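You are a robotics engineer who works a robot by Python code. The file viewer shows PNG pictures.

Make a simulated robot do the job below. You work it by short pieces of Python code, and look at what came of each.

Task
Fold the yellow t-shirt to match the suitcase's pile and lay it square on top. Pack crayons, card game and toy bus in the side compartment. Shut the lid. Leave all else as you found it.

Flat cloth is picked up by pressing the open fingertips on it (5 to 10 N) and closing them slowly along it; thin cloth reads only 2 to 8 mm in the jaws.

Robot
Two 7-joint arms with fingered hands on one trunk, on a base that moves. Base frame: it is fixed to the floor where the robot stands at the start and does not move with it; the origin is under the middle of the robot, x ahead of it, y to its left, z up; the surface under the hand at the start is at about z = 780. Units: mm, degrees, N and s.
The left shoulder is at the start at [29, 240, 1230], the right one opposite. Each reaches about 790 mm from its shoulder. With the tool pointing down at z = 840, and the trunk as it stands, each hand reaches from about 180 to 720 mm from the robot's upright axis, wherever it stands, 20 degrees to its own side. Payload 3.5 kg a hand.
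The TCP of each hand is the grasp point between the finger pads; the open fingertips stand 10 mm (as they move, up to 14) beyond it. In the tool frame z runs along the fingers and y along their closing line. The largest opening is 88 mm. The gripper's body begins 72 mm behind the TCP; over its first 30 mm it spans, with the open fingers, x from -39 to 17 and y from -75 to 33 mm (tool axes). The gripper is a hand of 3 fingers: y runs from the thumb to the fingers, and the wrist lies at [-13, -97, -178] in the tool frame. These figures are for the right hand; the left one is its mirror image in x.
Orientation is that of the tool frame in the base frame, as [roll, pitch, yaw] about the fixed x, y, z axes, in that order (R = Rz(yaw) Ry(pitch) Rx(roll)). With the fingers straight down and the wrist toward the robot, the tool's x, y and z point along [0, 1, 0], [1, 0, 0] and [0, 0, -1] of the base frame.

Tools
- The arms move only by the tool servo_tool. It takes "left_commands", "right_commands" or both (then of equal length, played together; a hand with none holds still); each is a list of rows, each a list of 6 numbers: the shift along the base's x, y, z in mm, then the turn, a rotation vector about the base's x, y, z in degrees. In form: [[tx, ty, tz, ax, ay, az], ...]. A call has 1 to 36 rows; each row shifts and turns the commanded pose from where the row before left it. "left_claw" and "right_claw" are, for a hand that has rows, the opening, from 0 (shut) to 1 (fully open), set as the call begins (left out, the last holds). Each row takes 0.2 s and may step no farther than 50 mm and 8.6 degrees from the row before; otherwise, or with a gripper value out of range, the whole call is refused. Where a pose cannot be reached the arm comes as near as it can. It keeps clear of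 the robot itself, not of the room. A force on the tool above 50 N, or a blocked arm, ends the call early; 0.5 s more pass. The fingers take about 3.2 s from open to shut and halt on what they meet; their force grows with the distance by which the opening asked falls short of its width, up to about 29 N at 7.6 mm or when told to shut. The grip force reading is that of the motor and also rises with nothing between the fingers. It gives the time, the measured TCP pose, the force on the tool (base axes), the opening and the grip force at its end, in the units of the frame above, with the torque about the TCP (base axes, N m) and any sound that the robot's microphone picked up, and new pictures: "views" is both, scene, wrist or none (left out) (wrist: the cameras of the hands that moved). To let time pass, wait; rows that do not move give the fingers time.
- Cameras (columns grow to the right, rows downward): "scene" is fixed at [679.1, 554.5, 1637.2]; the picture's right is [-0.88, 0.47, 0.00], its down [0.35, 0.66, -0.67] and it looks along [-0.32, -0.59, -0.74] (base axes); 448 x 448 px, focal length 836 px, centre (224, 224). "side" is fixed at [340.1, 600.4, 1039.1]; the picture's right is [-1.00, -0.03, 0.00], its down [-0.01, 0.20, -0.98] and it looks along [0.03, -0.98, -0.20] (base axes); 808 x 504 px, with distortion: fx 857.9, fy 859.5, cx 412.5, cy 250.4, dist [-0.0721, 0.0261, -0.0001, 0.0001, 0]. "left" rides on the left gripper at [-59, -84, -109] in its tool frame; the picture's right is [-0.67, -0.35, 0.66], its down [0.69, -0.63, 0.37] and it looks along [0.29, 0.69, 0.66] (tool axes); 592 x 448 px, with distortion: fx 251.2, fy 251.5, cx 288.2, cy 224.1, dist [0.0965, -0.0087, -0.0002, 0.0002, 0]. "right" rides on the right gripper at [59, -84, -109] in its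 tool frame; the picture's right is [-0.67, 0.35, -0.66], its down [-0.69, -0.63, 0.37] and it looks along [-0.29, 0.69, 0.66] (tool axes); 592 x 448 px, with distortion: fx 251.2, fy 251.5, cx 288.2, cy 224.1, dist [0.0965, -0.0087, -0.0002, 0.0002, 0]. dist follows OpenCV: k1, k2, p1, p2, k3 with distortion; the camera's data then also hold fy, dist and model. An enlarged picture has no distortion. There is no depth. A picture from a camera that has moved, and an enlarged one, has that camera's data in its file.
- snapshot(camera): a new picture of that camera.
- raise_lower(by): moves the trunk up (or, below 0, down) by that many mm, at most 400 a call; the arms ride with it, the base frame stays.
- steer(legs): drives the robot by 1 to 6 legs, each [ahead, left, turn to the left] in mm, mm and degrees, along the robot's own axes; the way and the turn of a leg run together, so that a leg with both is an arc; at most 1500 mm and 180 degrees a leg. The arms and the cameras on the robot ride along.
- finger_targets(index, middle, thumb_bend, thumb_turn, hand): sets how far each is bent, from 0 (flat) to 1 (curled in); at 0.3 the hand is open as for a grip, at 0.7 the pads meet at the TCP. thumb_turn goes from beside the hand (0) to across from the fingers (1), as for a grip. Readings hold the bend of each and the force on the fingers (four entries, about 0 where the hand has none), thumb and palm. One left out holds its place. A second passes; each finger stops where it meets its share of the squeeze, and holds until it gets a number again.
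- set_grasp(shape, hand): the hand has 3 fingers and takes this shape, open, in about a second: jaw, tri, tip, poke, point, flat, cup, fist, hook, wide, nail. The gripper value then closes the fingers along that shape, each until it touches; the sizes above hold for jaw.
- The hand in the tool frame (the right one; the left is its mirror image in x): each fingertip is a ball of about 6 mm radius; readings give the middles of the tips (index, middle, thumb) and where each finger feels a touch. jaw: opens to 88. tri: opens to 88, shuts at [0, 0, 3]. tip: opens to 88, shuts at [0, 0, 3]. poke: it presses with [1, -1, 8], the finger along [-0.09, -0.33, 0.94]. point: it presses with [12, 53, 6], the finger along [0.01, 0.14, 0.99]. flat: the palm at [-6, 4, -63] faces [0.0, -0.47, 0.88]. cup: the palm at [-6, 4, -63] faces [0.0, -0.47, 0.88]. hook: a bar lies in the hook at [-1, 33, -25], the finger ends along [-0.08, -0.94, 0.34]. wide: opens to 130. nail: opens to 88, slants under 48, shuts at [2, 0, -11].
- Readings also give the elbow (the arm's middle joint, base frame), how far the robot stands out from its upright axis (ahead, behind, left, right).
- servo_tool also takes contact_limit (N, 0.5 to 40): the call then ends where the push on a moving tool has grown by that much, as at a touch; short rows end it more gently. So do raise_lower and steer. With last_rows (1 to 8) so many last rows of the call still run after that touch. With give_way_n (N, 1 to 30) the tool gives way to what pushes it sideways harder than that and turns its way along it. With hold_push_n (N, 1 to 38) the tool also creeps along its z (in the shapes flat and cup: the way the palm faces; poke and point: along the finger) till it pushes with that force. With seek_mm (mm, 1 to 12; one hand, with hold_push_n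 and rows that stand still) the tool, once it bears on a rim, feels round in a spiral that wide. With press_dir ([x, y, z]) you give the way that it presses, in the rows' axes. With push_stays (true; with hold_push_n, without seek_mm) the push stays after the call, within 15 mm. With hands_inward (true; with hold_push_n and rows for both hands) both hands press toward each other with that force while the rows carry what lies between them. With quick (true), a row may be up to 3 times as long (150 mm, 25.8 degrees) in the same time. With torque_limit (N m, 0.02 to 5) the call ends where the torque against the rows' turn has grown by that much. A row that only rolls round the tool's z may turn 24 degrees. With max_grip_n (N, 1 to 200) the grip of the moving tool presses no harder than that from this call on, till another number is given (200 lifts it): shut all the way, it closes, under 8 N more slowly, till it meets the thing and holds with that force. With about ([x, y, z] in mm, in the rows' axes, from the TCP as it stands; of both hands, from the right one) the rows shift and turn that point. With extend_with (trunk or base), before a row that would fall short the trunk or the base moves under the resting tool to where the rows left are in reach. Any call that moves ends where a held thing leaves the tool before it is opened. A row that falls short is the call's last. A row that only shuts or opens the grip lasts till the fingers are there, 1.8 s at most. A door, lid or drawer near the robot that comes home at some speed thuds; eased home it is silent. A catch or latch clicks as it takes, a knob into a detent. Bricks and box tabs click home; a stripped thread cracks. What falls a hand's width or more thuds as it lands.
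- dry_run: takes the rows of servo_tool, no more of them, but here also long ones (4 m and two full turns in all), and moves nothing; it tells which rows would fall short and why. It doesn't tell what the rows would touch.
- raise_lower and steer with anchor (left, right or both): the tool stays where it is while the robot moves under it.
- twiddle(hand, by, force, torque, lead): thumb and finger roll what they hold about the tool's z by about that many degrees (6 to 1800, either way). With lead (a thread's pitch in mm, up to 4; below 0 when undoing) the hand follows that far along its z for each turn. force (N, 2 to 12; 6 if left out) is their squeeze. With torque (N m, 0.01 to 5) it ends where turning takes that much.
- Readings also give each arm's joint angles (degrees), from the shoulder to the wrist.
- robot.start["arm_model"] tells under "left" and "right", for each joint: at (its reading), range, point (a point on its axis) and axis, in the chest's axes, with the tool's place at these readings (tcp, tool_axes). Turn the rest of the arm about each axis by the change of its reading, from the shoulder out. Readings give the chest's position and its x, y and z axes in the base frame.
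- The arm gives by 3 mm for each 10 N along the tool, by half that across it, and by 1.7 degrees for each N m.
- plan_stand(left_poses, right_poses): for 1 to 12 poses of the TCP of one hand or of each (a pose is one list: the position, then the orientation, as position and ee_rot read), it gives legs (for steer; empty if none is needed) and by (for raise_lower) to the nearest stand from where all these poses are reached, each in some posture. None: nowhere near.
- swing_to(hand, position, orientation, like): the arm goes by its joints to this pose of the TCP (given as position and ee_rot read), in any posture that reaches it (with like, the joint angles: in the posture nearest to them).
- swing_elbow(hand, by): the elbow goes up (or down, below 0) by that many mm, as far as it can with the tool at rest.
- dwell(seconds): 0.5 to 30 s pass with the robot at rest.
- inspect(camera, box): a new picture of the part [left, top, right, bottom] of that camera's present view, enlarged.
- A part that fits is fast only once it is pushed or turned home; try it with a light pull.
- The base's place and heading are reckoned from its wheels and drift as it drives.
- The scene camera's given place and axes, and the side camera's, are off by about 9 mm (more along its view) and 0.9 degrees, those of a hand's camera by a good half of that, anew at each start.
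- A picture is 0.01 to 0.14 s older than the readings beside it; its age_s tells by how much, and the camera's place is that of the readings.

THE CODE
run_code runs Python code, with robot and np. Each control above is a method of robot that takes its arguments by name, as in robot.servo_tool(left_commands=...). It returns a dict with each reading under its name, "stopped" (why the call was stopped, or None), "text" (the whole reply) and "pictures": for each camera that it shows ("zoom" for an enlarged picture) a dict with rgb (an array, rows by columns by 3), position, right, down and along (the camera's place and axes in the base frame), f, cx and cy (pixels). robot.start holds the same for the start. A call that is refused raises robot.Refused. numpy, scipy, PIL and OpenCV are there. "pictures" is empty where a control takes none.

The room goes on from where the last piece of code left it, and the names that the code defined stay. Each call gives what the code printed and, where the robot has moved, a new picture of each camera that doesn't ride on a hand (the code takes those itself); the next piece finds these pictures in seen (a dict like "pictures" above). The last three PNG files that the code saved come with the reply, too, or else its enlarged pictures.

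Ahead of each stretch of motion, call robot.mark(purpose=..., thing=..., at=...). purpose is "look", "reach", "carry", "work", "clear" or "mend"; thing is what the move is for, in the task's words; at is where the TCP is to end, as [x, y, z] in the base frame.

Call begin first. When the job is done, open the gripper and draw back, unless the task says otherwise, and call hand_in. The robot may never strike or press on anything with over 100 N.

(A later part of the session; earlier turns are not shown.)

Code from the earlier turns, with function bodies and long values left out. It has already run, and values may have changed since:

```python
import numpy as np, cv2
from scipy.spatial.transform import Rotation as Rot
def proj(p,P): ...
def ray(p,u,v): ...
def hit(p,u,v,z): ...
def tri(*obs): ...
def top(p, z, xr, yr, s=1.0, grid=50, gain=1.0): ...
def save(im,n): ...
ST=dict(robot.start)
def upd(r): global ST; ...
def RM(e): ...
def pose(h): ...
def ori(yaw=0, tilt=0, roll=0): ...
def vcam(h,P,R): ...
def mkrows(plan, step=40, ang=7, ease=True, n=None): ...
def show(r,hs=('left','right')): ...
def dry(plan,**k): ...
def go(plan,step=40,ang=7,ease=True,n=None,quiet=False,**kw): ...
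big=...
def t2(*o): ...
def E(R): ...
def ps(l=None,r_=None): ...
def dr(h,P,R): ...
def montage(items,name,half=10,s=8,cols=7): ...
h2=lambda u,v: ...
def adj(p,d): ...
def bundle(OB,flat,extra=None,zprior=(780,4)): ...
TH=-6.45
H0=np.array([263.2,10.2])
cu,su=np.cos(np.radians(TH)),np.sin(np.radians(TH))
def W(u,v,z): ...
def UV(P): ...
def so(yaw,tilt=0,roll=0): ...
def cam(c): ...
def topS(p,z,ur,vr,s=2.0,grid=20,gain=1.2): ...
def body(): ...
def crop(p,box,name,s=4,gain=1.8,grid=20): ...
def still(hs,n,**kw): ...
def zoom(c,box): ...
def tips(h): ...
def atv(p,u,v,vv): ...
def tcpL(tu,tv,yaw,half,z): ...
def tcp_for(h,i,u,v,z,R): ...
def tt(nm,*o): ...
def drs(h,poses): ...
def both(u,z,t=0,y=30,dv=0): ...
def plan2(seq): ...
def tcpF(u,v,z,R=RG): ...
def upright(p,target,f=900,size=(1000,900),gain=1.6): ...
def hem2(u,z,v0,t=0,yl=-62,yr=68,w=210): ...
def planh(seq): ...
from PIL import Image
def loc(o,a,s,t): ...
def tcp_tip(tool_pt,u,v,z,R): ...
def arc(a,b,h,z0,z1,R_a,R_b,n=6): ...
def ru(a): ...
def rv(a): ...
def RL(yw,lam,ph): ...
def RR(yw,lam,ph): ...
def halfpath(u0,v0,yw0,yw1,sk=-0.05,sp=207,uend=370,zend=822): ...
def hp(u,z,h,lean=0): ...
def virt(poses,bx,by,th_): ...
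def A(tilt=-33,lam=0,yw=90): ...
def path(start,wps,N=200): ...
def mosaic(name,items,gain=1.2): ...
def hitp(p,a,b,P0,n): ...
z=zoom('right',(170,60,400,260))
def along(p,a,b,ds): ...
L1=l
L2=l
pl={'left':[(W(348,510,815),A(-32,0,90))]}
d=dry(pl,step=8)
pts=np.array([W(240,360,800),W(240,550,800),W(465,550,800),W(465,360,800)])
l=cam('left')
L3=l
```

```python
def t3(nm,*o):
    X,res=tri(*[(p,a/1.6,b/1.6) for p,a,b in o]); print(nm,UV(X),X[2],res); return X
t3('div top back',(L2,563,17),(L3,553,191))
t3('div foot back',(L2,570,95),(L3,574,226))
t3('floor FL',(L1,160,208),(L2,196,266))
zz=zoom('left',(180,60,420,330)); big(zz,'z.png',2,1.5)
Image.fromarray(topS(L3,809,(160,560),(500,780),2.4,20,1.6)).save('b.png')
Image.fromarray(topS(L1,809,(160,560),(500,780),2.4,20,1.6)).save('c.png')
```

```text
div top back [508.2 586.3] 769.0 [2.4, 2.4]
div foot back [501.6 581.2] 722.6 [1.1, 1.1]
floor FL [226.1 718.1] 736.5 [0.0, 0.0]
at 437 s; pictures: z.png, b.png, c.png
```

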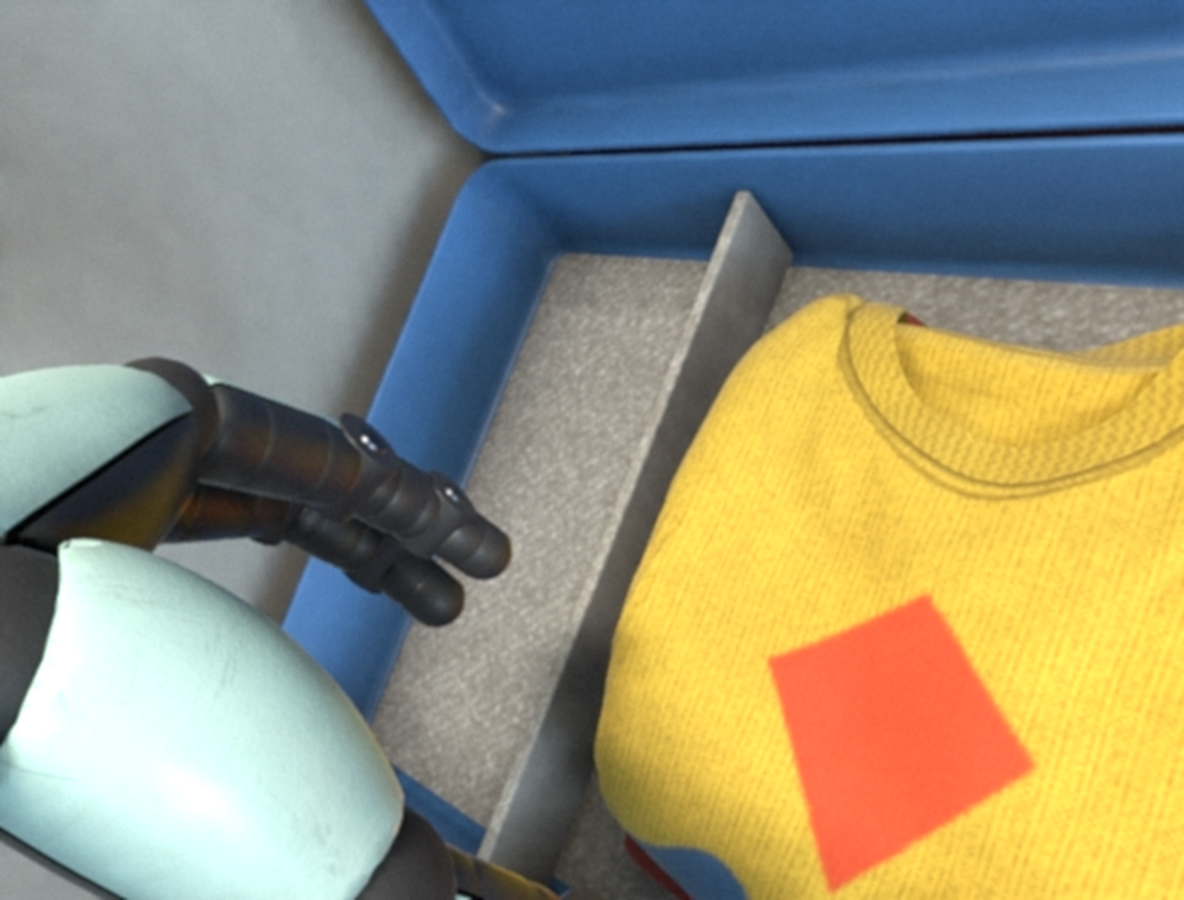

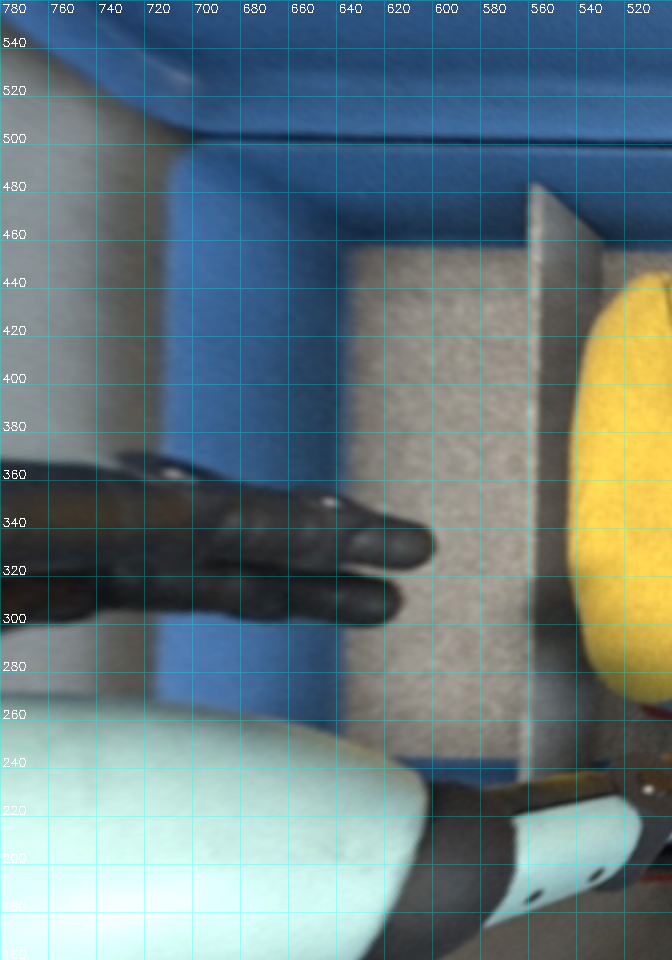

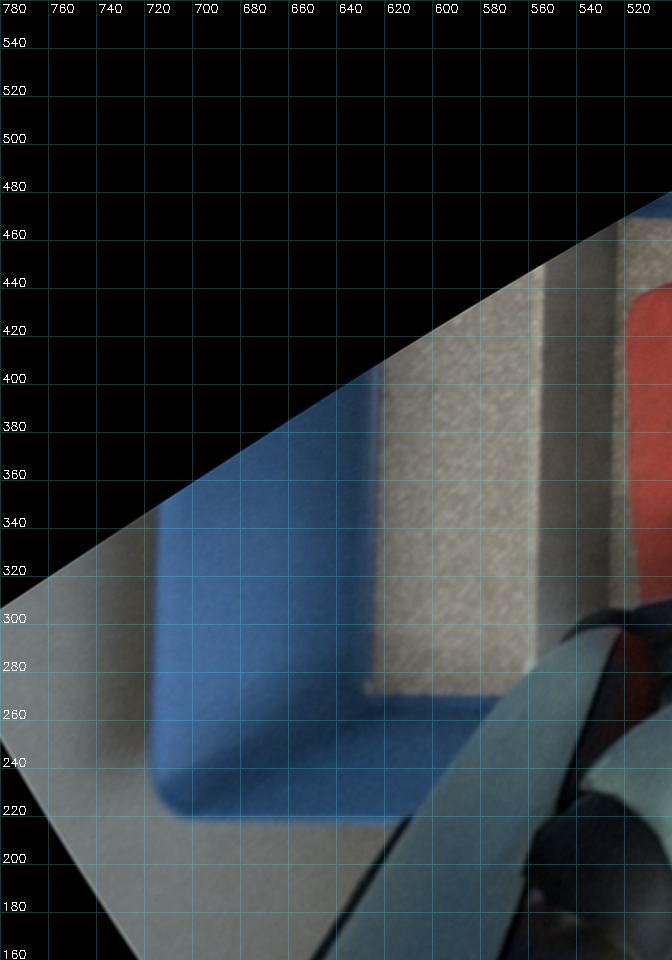

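```python
from scipy.optimize import least_squares
OBS=[(L1,'rimL',[(80,95),(120,5)]),(L1,'rimF',[(75,225),(128,288)]),(L1,'flL',[(163,205),(218,110),(278,5)]),(L1,'flF',[(178,232),(205,270)]),
(L1,'div',[(247,270),(331,135),(413,5)]),(L1,'flB',[(500,5),(660,140),(810,245)]),(L1,'flR',[(822,285),(735,352)]),(L1,'rimR',[(945,275),(800,388)]),
(L2,'rimL',[(90,232),(152,125),(228,5)]),(L2,'rimF',[(252,517),(375,712)]),(L2,'flL',[(198,262),(292,125),(385,3)]),(L2,'flB',[(480,3),(525,48),(575,99),(760,270),(945,428)]),
(L2,'div',[(560,20),(450,150),(335,298)]),(L2,'rimB',[(600,5),(945,280)]),(L2,'rimR',[(790,712),(945,652)]),
(L3,'rimL',[(415,196),(383,270),(335,390)]),(L3,'rimB',[(440,177),(700,162),(945,143)]),(L3,'flL',[(461,226),(378,437)]),(L3,'flB',[(467,224),(528,224),(580,227),(945,237)]),
(L3,'div',[(551,193),(428,503)]),(L3,'rimF',[(478,597),(615,712)])]
def model(x):
    u0,u1,v0,v1,hd,zr,zf,vd,zd=x; t=3
    return dict(rimL=('v',v1+t,zr),rimR=('v',v0-t/2,zr),rimF=('u',u0-t,zr),rimB=('u',u1+t/2,zr),flL=('v',v1,zf),flR=('v',v0,zf),flF=('u',u0,zf),flB=('u',u1,zf),div=('v',vd,zd))
def SL(x,P):  # suitcase-local coords, rotated about (350,520)
    a=np.radians(x[4]); d=np.asarray(P)[:2]-H0; q=np.array([d[0]*cu+d[1]*su,-d[0]*su+d[1]*cu])-[350,520]
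    return np.array([q[0]*np.cos(a)+q[1]*np.sin(a),-q[0]*np.sin(a)+q[1]*np.cos(a)])+[350,520]
def res(x):
    M=model(x); o=[]
    for p,k,pts in OBS:
        ax,val,zz_=M[k]
        for a,b in pts: o.append(SL(x,hit(p,a/1.6,b/1.6,zz_))[0 if ax=='u' else 1]-val)
    return np.array(o)
f=least_squares(res,[214,498,325,725,-1,809,725,585,780],loss='soft_l1'); SX=f.x; print(SX.round(1)); i=0; rr=res(SX)
for p,k,pts in OBS: print(k,rr[i:i+len(pts)].round(1)); i+=len(pts)
```

```text
[212.8 498.7 323.4 720.8  -0.9 803.2 729.  592.1 766.3]
rimL [0.7 0.4]
rimF [0.9 0.4]
flL [ 3.7  2.9 -0.6]
flF [ 2.5 -2.3]
div [-2.6  1.2  0.5]
flB [-0.4 -0.5  2.3]
flR [3.6 3.6]
rimR [-0.3 -3.7]
rimL [-0.5  2.8 -1.3]
rimF [-0.7  4.8]
flL [4.  7.7 0.1]
flB [-0.4  0.2  0.   0.4 -0.3]
div [ 1.3  2.7 -3.7]
rimB [3.9 6. ]
rimR [-0.5 -0.2]
rimL [-5.8 -0.8 -1.3]
rimB [ 1.2  1.  -0.1]
flL [-1.8 -2.1]
flB [-4.6 -0.9 -1.7 -2.6]
div [-2.8 -0.1]
rimF [-3.5 -0.5]
at 437 s; pictures: none, as the robot has not moved
```

```python
zs=zoom('scene',(90,140,260,290)); big(zs,'zs.png',1.8,1.4)
Image.fromarray(top(zs,807,(300,460),(-290,-40),4,20,1.4)).save('a.png')
def SW(u,v,z):  # suitcase-local -> world
    a=np.radians(SX[4]); q=np.array([u-350,v-520.]); q=np.array([q[0]*np.cos(a)-q[1]*np.sin(a),q[0]*np.sin(a)+q[1]*np.cos(a)])+[350,520]; return W(q[0],q[1],z)
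def SA(tilt,lam,yw=90): return Rot.from_euler('z',SX[4],degrees=True)*A(tilt,lam,yw)
for tilt,lam in [(0,25),(0,32),(6,28),(6,35),(0,40)]:
    for u_ in (345,355,365,375):
        print(tilt,lam,u_,drs('left',[(SW(u_-40,650,860),SA(tilt,lam)),(SW(u_,655,746),SA(tilt,lam))])[:130])
```

```text
0 25 345 every row is in reach
0 25 355 left hand would fall short: row 2 (row 2: the arm is stretched; short by 10.0 mm and 0.0 degrees; the last pose is in reach with t
0 25 365 left hand would fall short: row 2 (row 2: the arm is stretched; short by 21.0 mm and 0.0 degrees; the last pose is in reach with t
0 25 375 left hand would fall short: row 2 (row 2: the arm is stretched; short by 33.0 mm and 0.0 degrees; the last pose is in reach with t
0 32 345 every row is in reach
0 32 355 every row is in reach
0 32 365 left hand would fall short: row 2 (row 2: the arm is stretched; short by 10.0 mm and 0.0 degrees; the last pose is in reach with t
0 32 375 left hand would fall short: row 2 (row 2: the arm is stretched; short by 19.0 mm and 0.0 degrees; the last pose is in reach with t
6 28 345 every row is in reach
6 28 355 every row is in reach
6 28 365 left hand would fall short: row 2 (row 2: the arm is stretched; short by 11.0 mm and 0.0 degrees; the last pose is in reach with t
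6 28 375 left hand would fall short: row 2 (row 2: the arm is stretched; short by 21.0 mm and 0.0 degrees; the last pose is in reach with t
6 35 345 every row is in reach
6 35 355 every row is in reach
6 35 365 every row is in reach
6 35 375 left hand would fall short: row 2 (row 2: the arm is stretched; short by 11.0 mm and 0.0 degrees; the last pose is in reach with t
0 40 345 every row is in reach
0 40 355 every row is in reach
0 40 365 every row is in reach
0 40 375 left hand would fall short: row 2 (row 2: the arm is stretched; short by 12.0 mm and 0.0 degrees; the last pose is in reach with t
at 437 s; pictures: scene, side, zs.png, a.png
```

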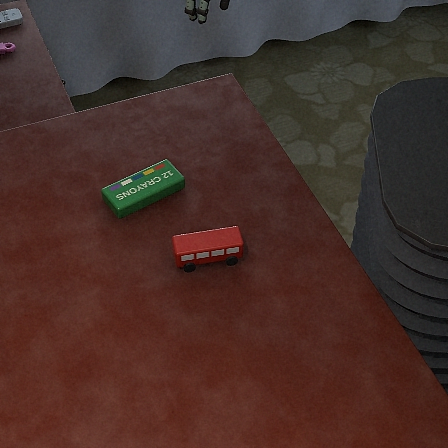

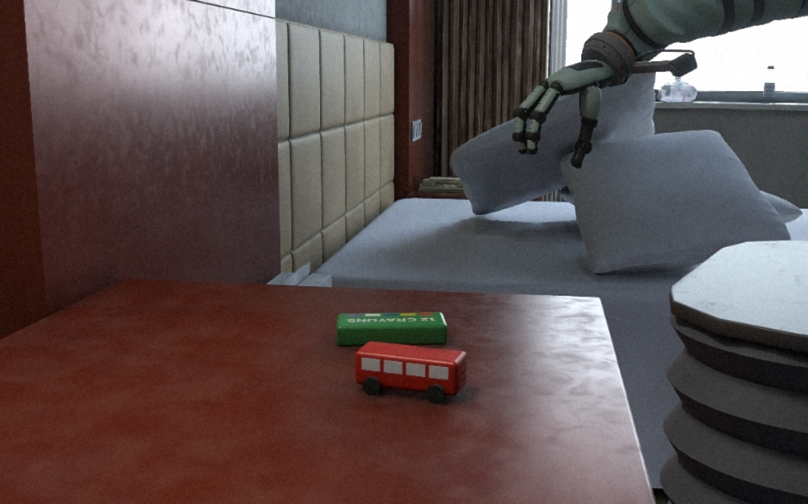

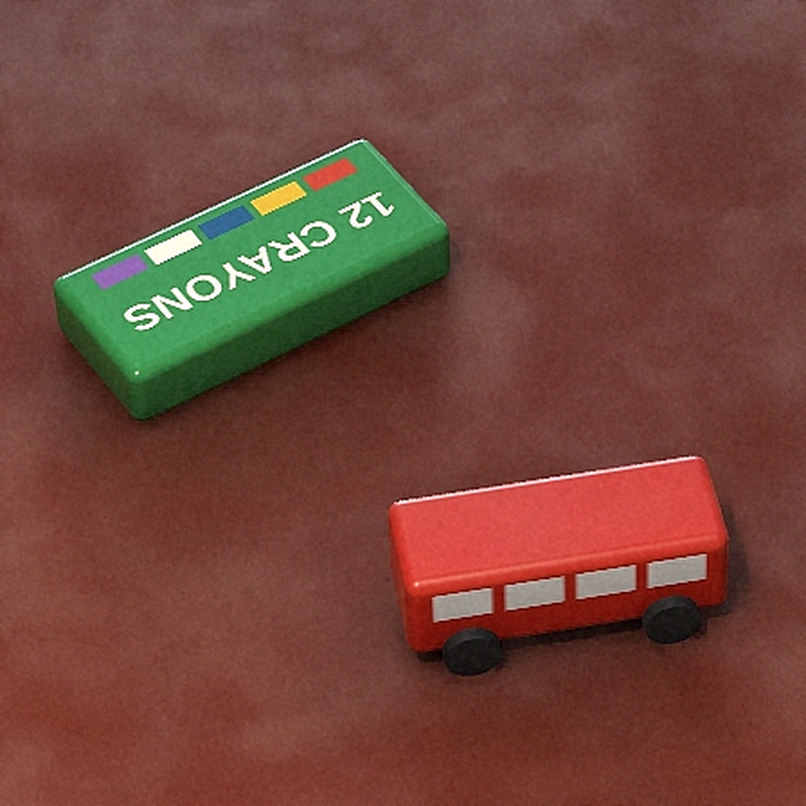

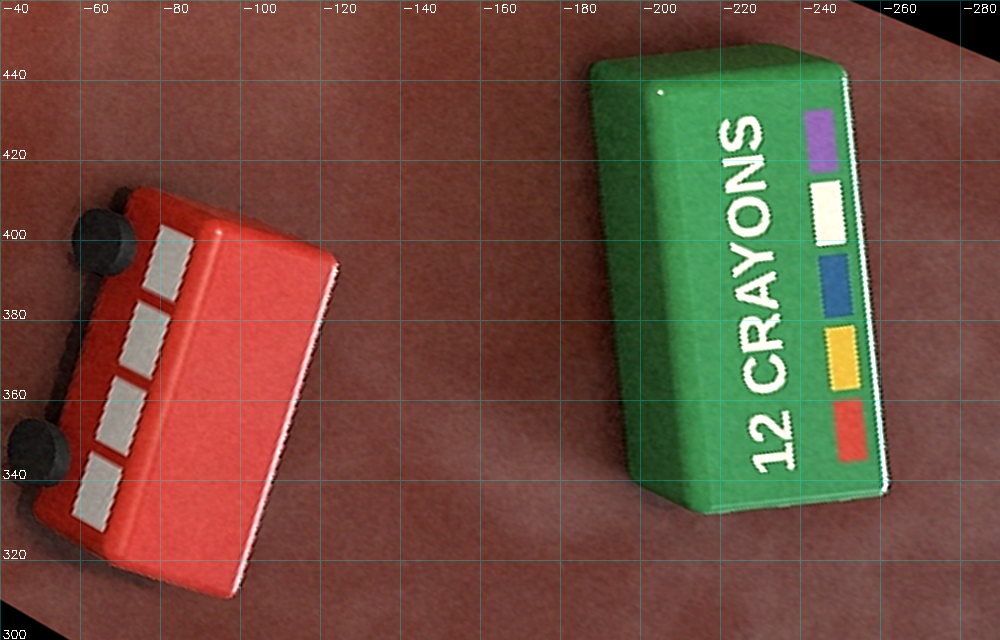

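```python
def LA(yaw,lam,tilt=0): return Rot.from_euler('z',yaw-(90+TH),degrees=True)*A(tilt,lam,90)
Rc=LA(-84.5,30); Gc=np.array([416,-233,795.])
pl={'left':[(np.array([560,200,935.]),LA(0,10)),(np.array([480,-100,905.]),LA(-62,24)),(Gc+[14,2,58],Rc)]}
d=dry(pl); print(drs('left',pl['left']+[(Gc,Rc)]))
if 'every row' in d['text']:
    robot.mark(purpose='reach',thing='crayons',at=Gc.tolist())
    r=go(pl,left_claw=0.88); body()
    l=cam('left'); big(l,'l.png',1.6,1.3)
    Image.fromarray(top(l,802,(300,480),(-300,-160),5,20,1.3)).save('a.png')
```

```text
every row is in reach
left fingertips at the last pose, as now bent (base frame): [[428.0, -272.0, 853.0], [441.0, -271.0, 846.0], [425.0, -189.0, 852.0]]
every row is in reach
t 443.6 stopped: None
  left [430.1, -231.8, 853.0] [-179.8, 30.3, 5.5] F [-0.3, 0.7, 0.9] gap 75.6 grip 0.1
   ["left joints allow a turn about the tool's z of: [40.0, -130.0]"]
chest [-10.5, 38.5, 1160.3] [[0.858, -0.497, -0.129], [0.502, 0.865, 0.001], [0.111, -0.066, 0.992]] elb [383.0, 128.0, 984.0] [-180.0, -479.0, 1177.0] travel [-237.0, 218.0] out [610.0, 250.0, 350.0, 600.0] base [-18.8, 43.2, -30.3]
 q [55.5, 18.4, -31.9, 65.8, 101.8, -83.8, 11.2] [30.3, 94.1, -34.7, 128.7, 117.8, -32.2, -22.2]
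at 444 s; pictures: scene, side, l.png, a.png
```

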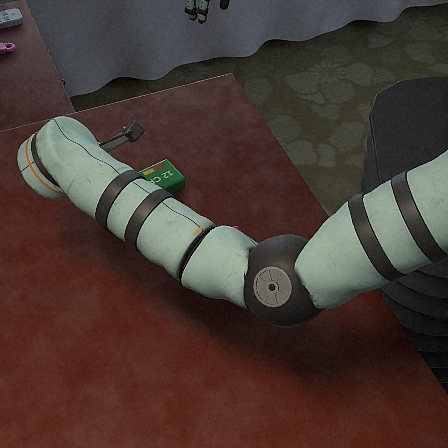

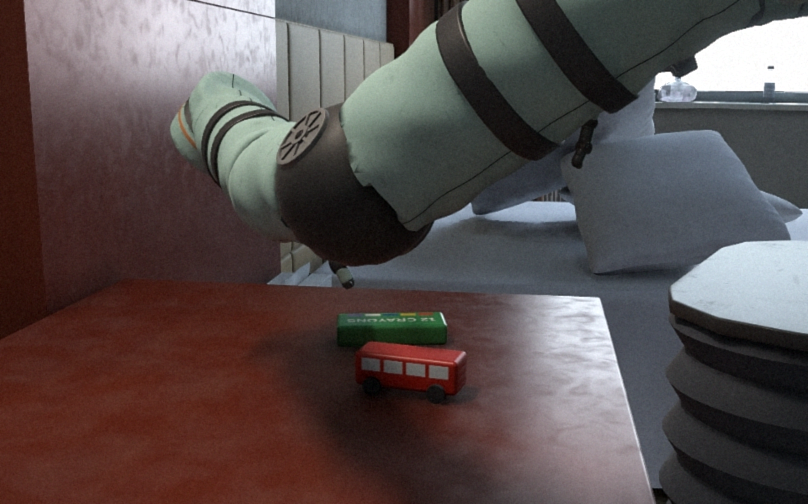

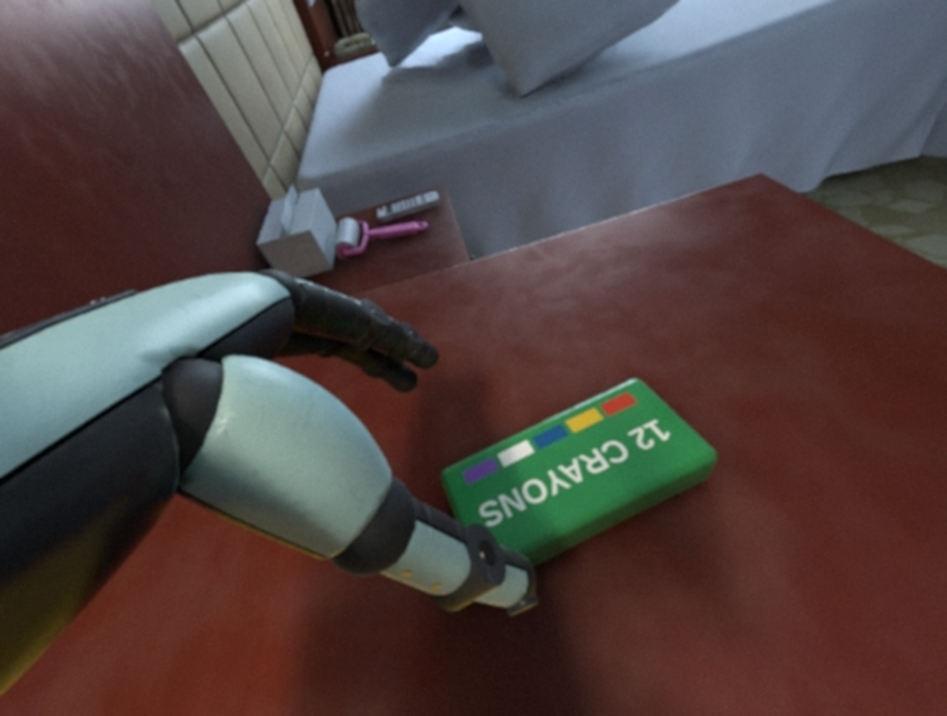

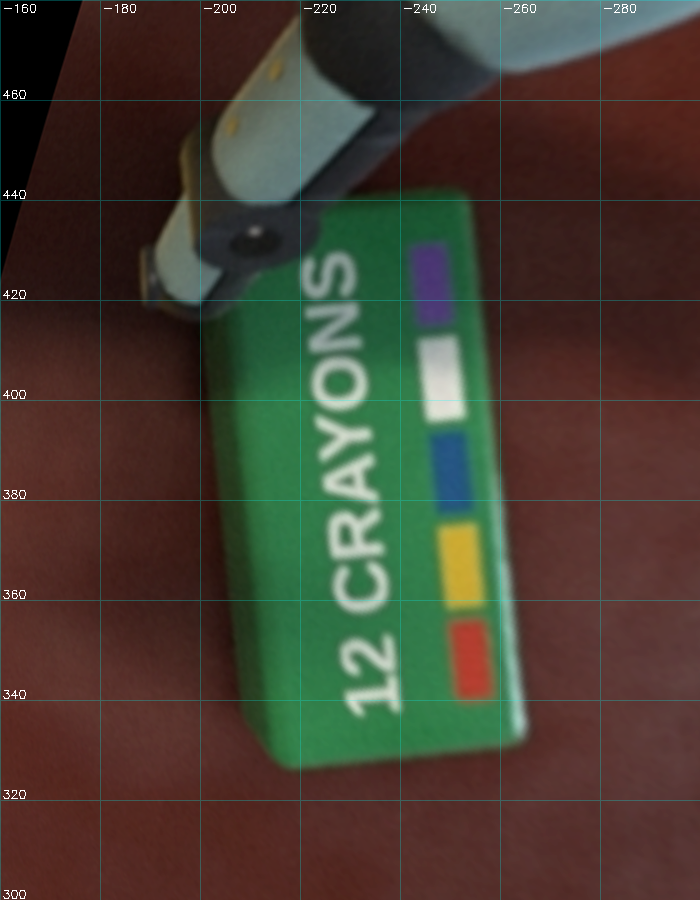

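```python
Gc=np.array([415,-231.5,795.5])
r=go({'left':[(Gc,Rc)]},step=20)
if not r['stopped']:
    r=still(['left'],6,left_claw=0.0,max_grip_n=24); print(ST['left_fingertips'])
l=cam('left'); big(l,'l.png',1.6,1.3)
```

```text
t 444.8 stopped: None
  left [414.8, -230.4, 795.2] [-180.0, 29.9, 5.3] F [0.3, 0.8, 1.0] gap 75.6 grip 0.1
   ["left joints allow a turn about the tool's z of: [30.0, -120.0]"]
t 447.6 stopped: None
  left [414.8, -230.5, 795.7] [-180.0, 29.9, 5.3] F [0.5, 0.5, 1.4] gap 38.6 grip 23.7
   ["left joints allow a turn about the tool's z of: [30.0, -120.0]"]
[[-5.3, 26.2, 2.9], [8.9, 25.5, 3.0], [0.5, -30.1, 1.9]]
at 448 s; pictures: scene, side, l.png
```

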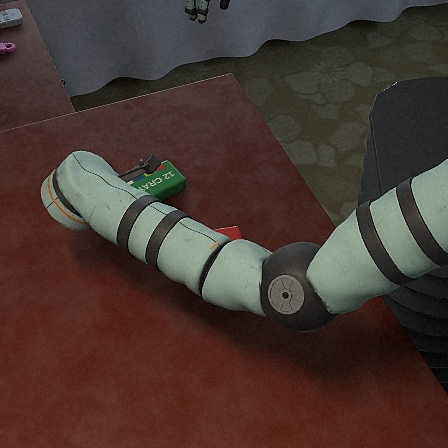

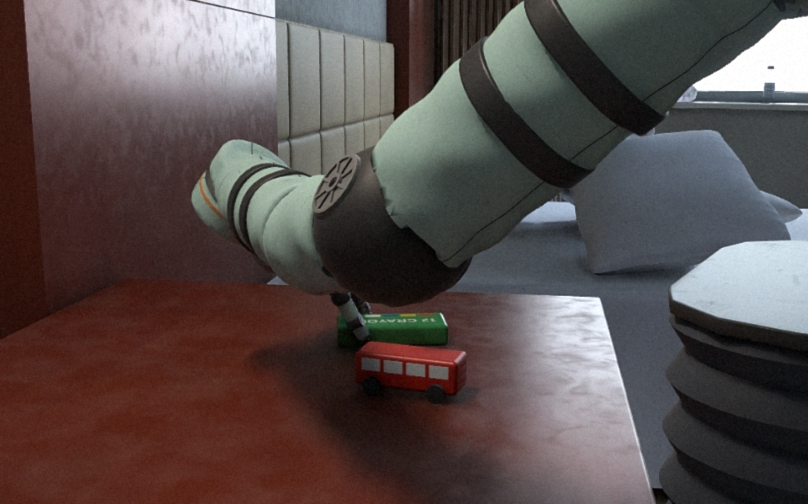

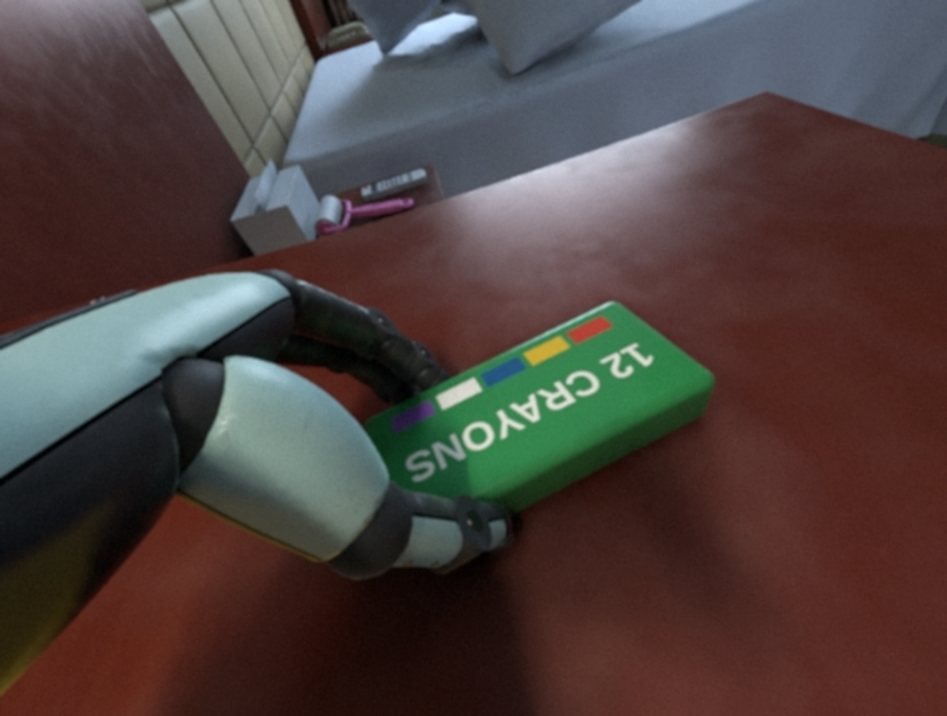

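```python
robot.mark(purpose='carry',thing='crayons',at=SW(350,655,745).round().tolist())
l0=l
r=go({'left':[(Gc+[8,6,50],Rc),(np.array([445,-190,885.]),LA(-76,30))]},step=30)
l=cam('left'); mosaic('l.png',[(l0,1.3,0,0),(l,1.3,770,0)],1.3)
```

```text
t 449.1 stopped: None
  left [445.2, -190.2, 885.3] [-179.9, 29.8, 14.3] F [0.3, -0.7, 0.5] gap 38.3 grip 24.1
   ["left joints allow a turn about the tool's z of: [70.0, -140.0]"]
at 449 s; pictures: scene, side, l.png
```

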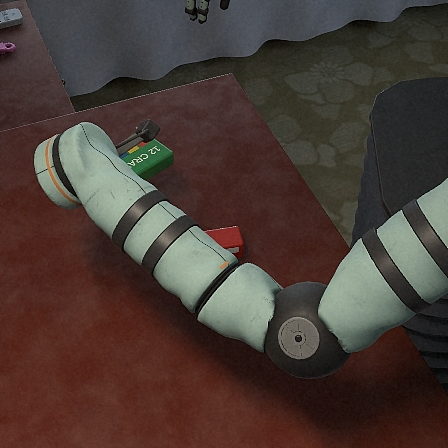

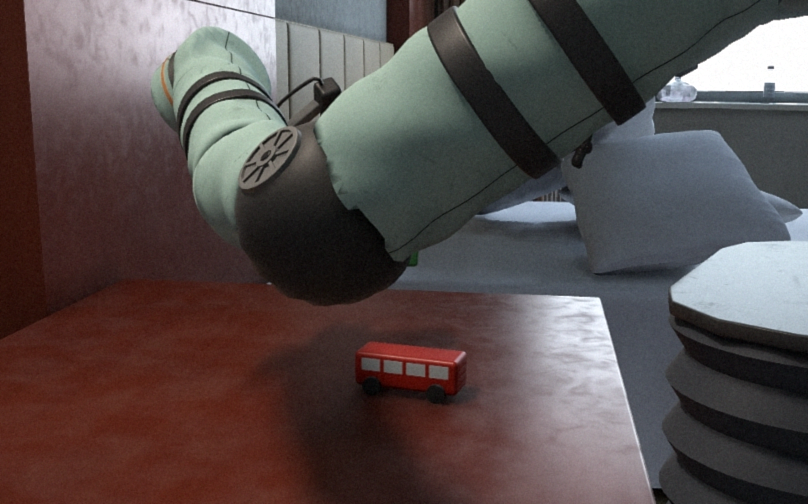

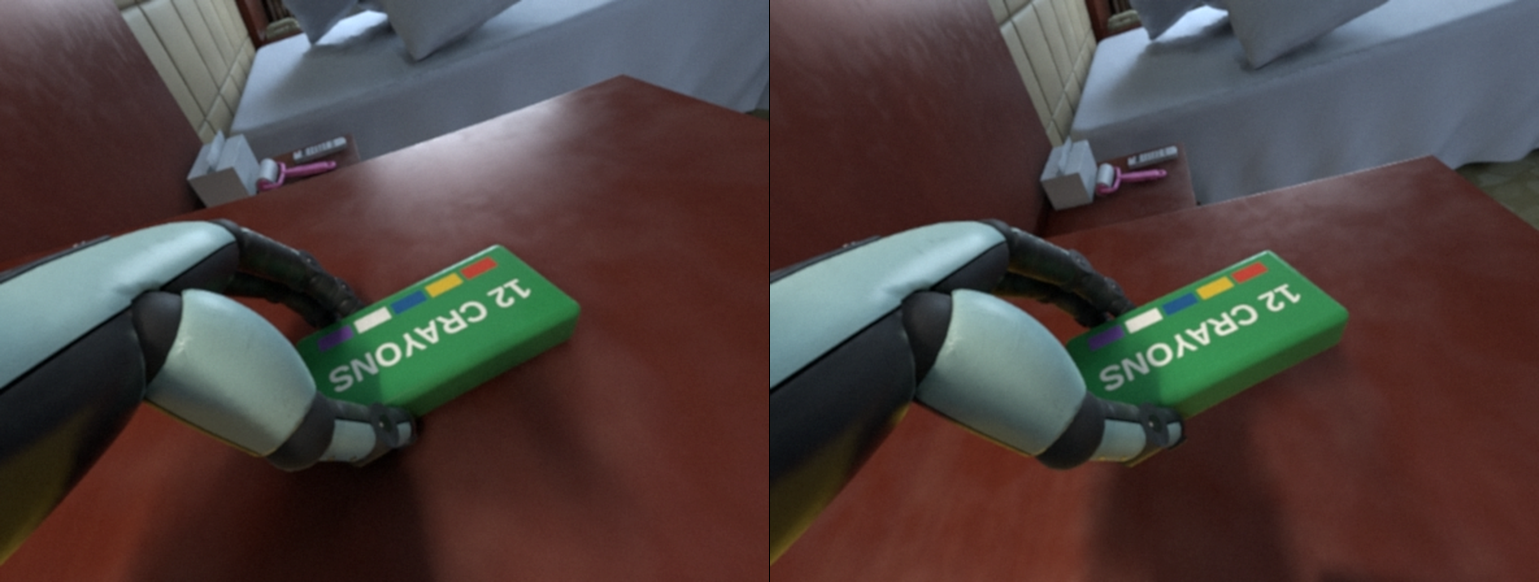

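```python
pl={'left':[(np.array([520,80,905.]),LA(-20,30)),(np.array([590,420,900.]),LA(55,30)),(SW(330,645,860),SA(0,30)),(SW(340,655,825),SA(0,30))]}
d=dry(pl)
if 'every row' in d['text']:
    r=go(pl); body()
    l=cam('left'); L4=l; big(l,'l.png',1.6,1.5)
    Image.fromarray(topS(l,729,(200,540),(500,780),3,20,1.7)).save('a.png')
```

```text
every row is in reach
left fingertips at the last pose, as now bent (base frame): [[686.0, 648.0, 825.0], [674.0, 650.0, 818.0], [675.0, 593.0, 822.0]]
t 455.7 stopped: None
  left [677.1, 624.8, 824.3] [179.9, 30.2, 172.6] F [1.0, -1.2, 1.6] gap 38.1 grip 24.1
   ["left joints allow a turn about the tool's z of: [50.0, -30.0]"]
chest [-10.7, 41.3, 1160.0] [[0.858, -0.498, -0.128], [0.502, 0.865, -0.001], [0.111, -0.064, 0.992]] elb [296.0, 439.0, 1001.0] [-180.0, -479.0, 1176.0] travel [-237.0, 218.0] out [440.0, 250.0, 900.0, 600.0] base [-18.8, 43.2, -30.3]
 q [5.4, 56.6, 31.7, 51.3, 32.6, -59.3, 103.5] [30.4, 93.9, -34.7, 128.4, 117.9, -32.4, -22.2]
at 456 s; pictures: scene, side, l.png, a.png
```

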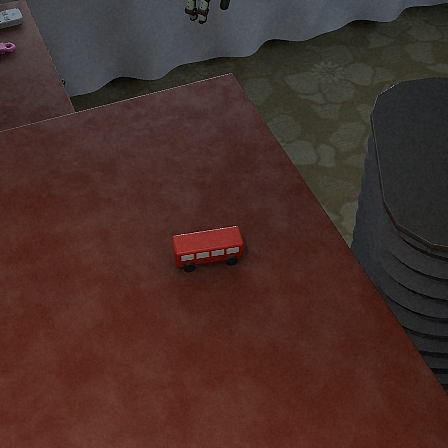

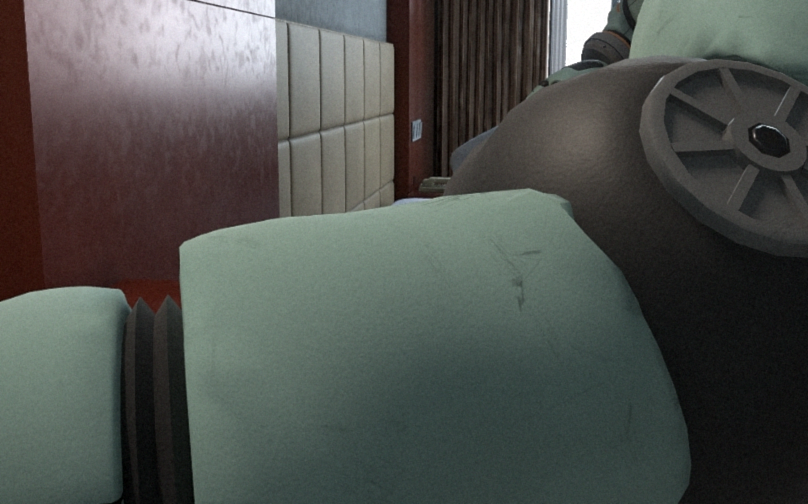

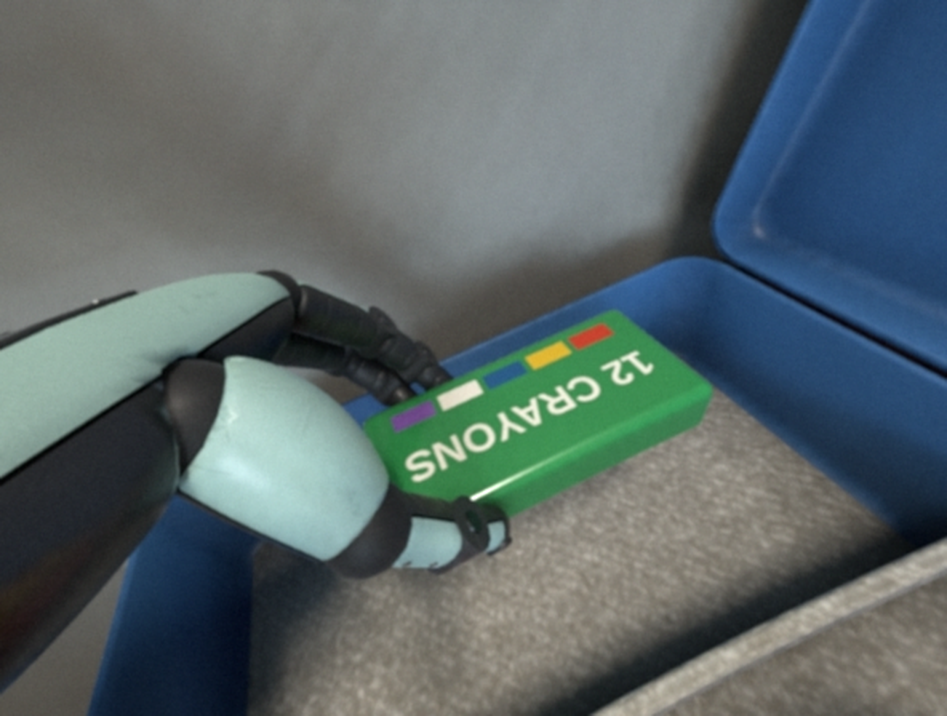

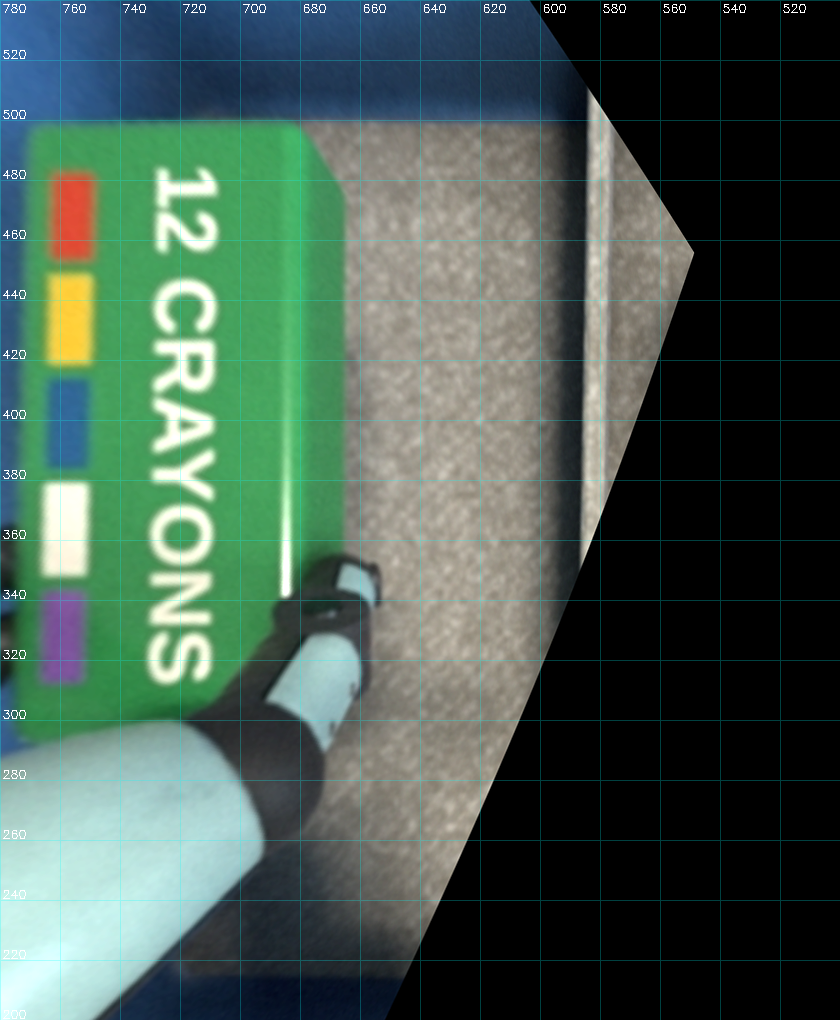

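```python
print(drs('left',[(SW(350,653,752),SA(0,31)),(SW(350,653,740),SA(0,31))]))
r=go({'left':[(SW(350,653,753),SA(0,31))]},step=22)
if not r['stopped']:
    r=upd(robot.servo_tool(left_commands=[[0,0,-3,0,0,0]]*4,contact_limit=5)); show(r,['left']); body()
l=cam('left'); big(l,'l.png',1.6,1.6)
```

```text
every row is in reach
t 457.6 stopped: None
  left [686.2, 617.4, 754.1] [-179.9, 30.6, 172.8] F [0.1, -2.1, 0.7] gap 38.1 grip 23.7
   ["left joints allow a turn about the tool's z of: [30.0, -10.0]"]
t 458.9 stopped: None
  left [686.2, 617.4, 742.1] [-179.9, 30.7, 172.8] F [0.0, -2.4, 1.2] gap 37.5 grip 23.8
   ["left joints allow a turn about the tool's z of: [30.0, 0.0]"]
chest [-10.2, 41.1, 1159.9] [[0.858, -0.498, -0.128], [0.502, 0.865, -0.001], [0.111, -0.064, 0.992]] elb [347.0, 396.0, 1004.0] [-180.0, -479.0, 1176.0] travel [-237.0, 218.0] out [440.0, 250.0, 890.0, 600.0] base [-18.8, 43.2, -30.3]
 q [20.3, 55.2, 22.5, 21.9, 22.1, -34.9, 96.5] [30.4, 93.9, -34.7, 128.5, 117.9, -32.4, -22.2]
at 459 s; pictures: scene, side, l.png
```

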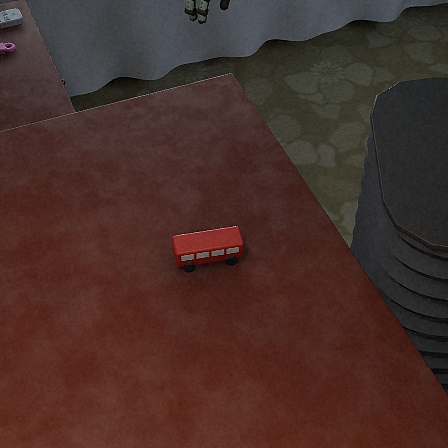

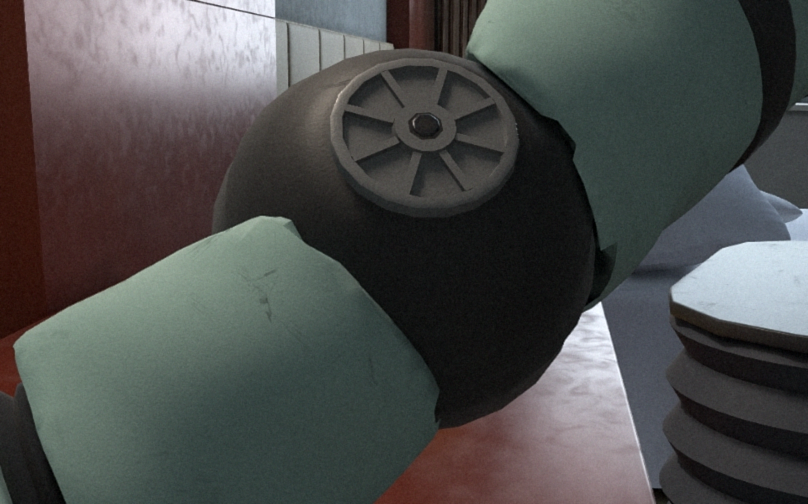

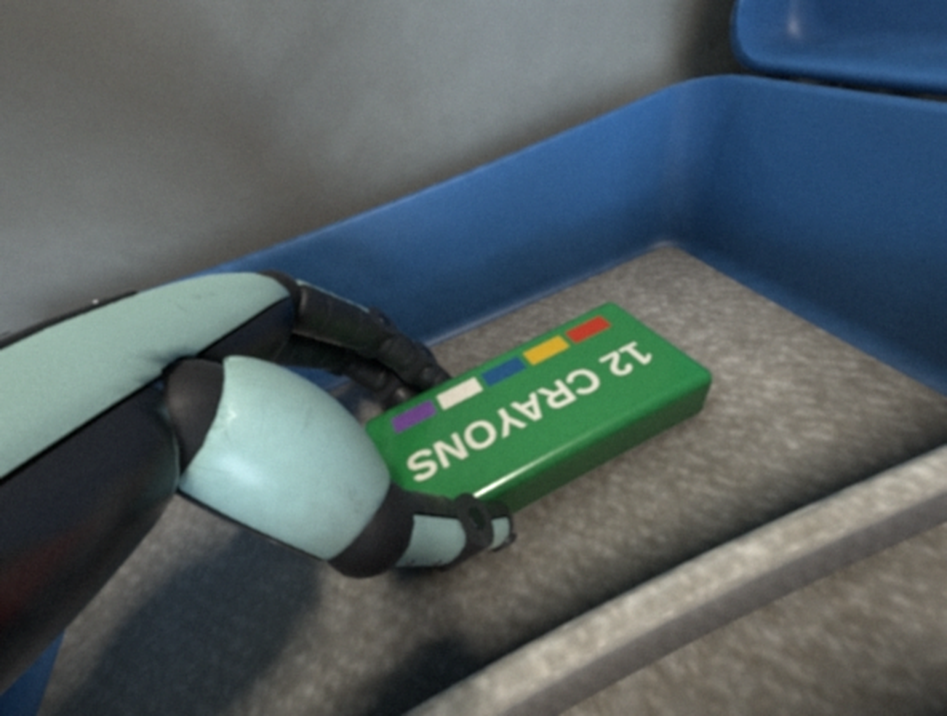

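```python
robot.mark(purpose='clear',thing='crayons',at=SW(320,645,850).round().tolist())
r=still(['left'],3,left_claw=0.66,max_grip_n=200)
l=cam('left'); L5=l; Image.fromarray(topS(l,749,(240,540),(560,760),3,20,1.7)).save('a.png')
for lam in (15,22,30):
    Rk=A(0,lam,90)
    print(lam,drs('left',[(SW(325,650,840),SA(0,30)),(W(330,450,900),A(0,27,90)),(W(425,200,870),Rk),(W(455,195,797),Rk)]))
# card from the earlier right-camera zooms
Image.fromarray(topS(z,810,(380,560),(120,300),4,20,1.2)).save('b.png')
```

```text
t 460.5 stopped: None
  left [686.1, 617.4, 742.4] [-179.9, 30.7, 172.8] F [0.0, -2.5, 1.9] gap 59.7 grip 0.0
   ["left joints allow a turn about the tool's z of: [30.0, 0.0]"]
15 every row is in reach
22 every row is in reach
30 every row is in reach
at 461 s; pictures: scene, side, a.png, b.png
```

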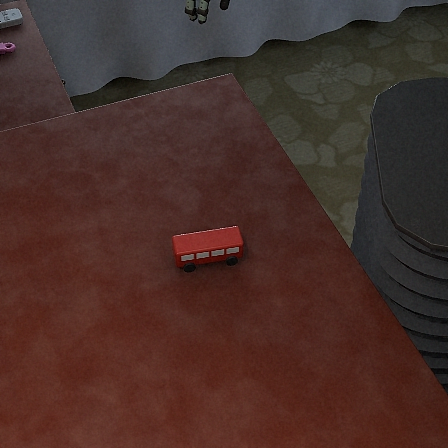

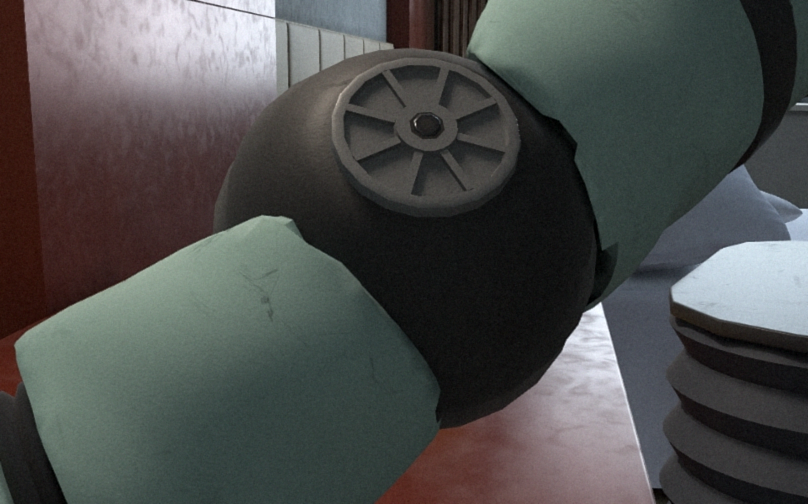

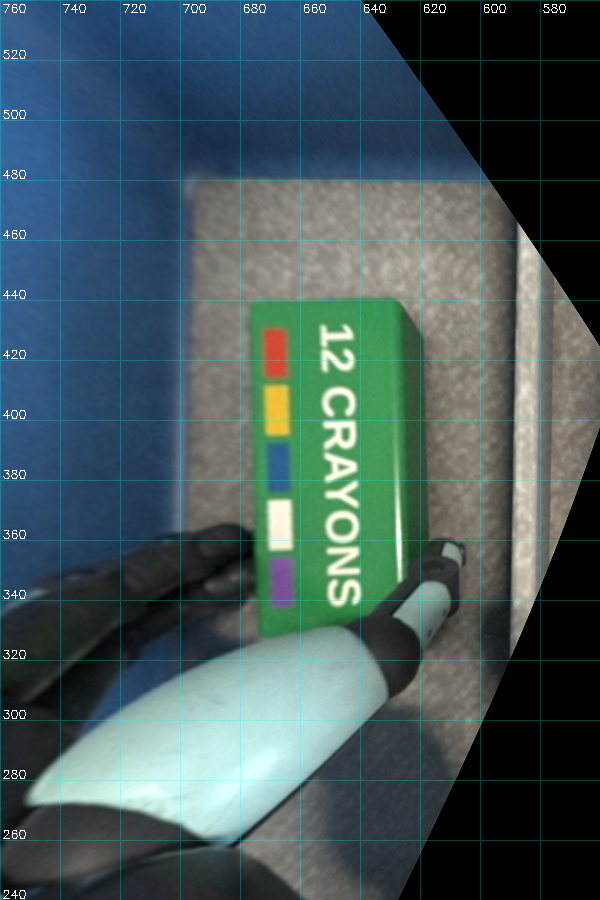

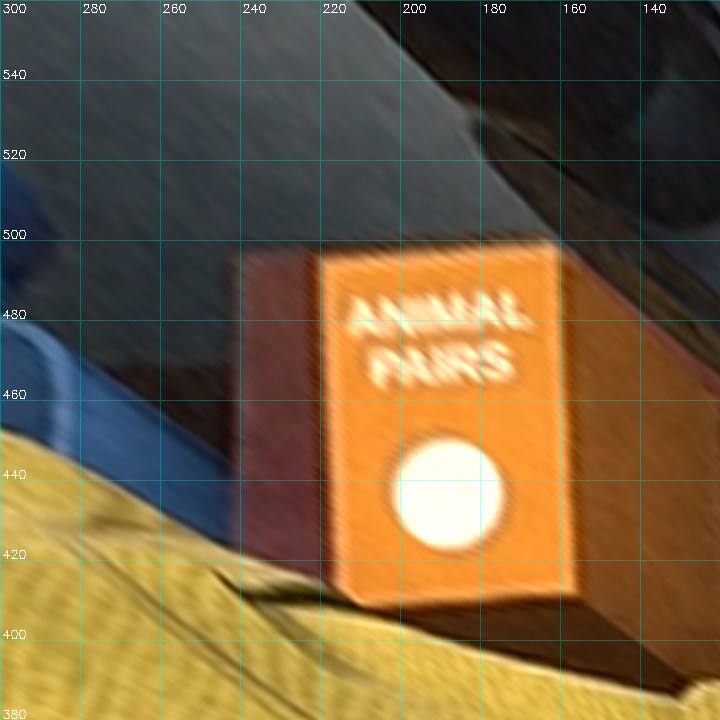

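```python
r=go({'left':[(SW(335,652,785),SA(0,30))]},n=2,ease=False,quiet=True)
Rk=A(0,22,93)
robot.mark(purpose='reach',thing='card game',at=W(460,196,796).round().tolist())
r=go({'left':[(SW(318,640,860),SA(0,29)),(W(335,450,895),A(0,26,90)),(W(425,215,885),Rk),(W(440,196,855),Rk)]},left_claw=0.95); body()
l=cam('left'); big(l,'l.png',1.6,1.3)
Image.fromarray(topS(l,803,(380,560),(120,300),4,20,1.2)).save('b.png')
```

```text
t 465.7 stopped: None
  left [722.6, 155.5, 854.9] [-178.8, 21.7, 176.7] F [-0.3, -1.6, 1.8] gap 81.3 grip 0.1
   ["left joints allow a turn about the tool's z of: [130.0, -30.0]"]
chest [-9.8, 39.3, 1160.2] [[0.858, -0.497, -0.129], [0.502, 0.865, 0.0], [0.112, -0.065, 0.992]] elb [381.0, 188.0, 963.0] [-180.0, -479.0, 1177.0] travel [-237.0, 218.0] out [660.0, 250.0, 520.0, 600.0] base [-18.8, 43.2, -30.3]
 q [46.2, 22.4, 8.8, 65.6, 17.9, -124.6, 153.9] [30.3, 94.1, -34.7, 128.7, 117.9, -32.2, -22.3]
at 466 s; pictures: scene, side, l.png, b.png
```

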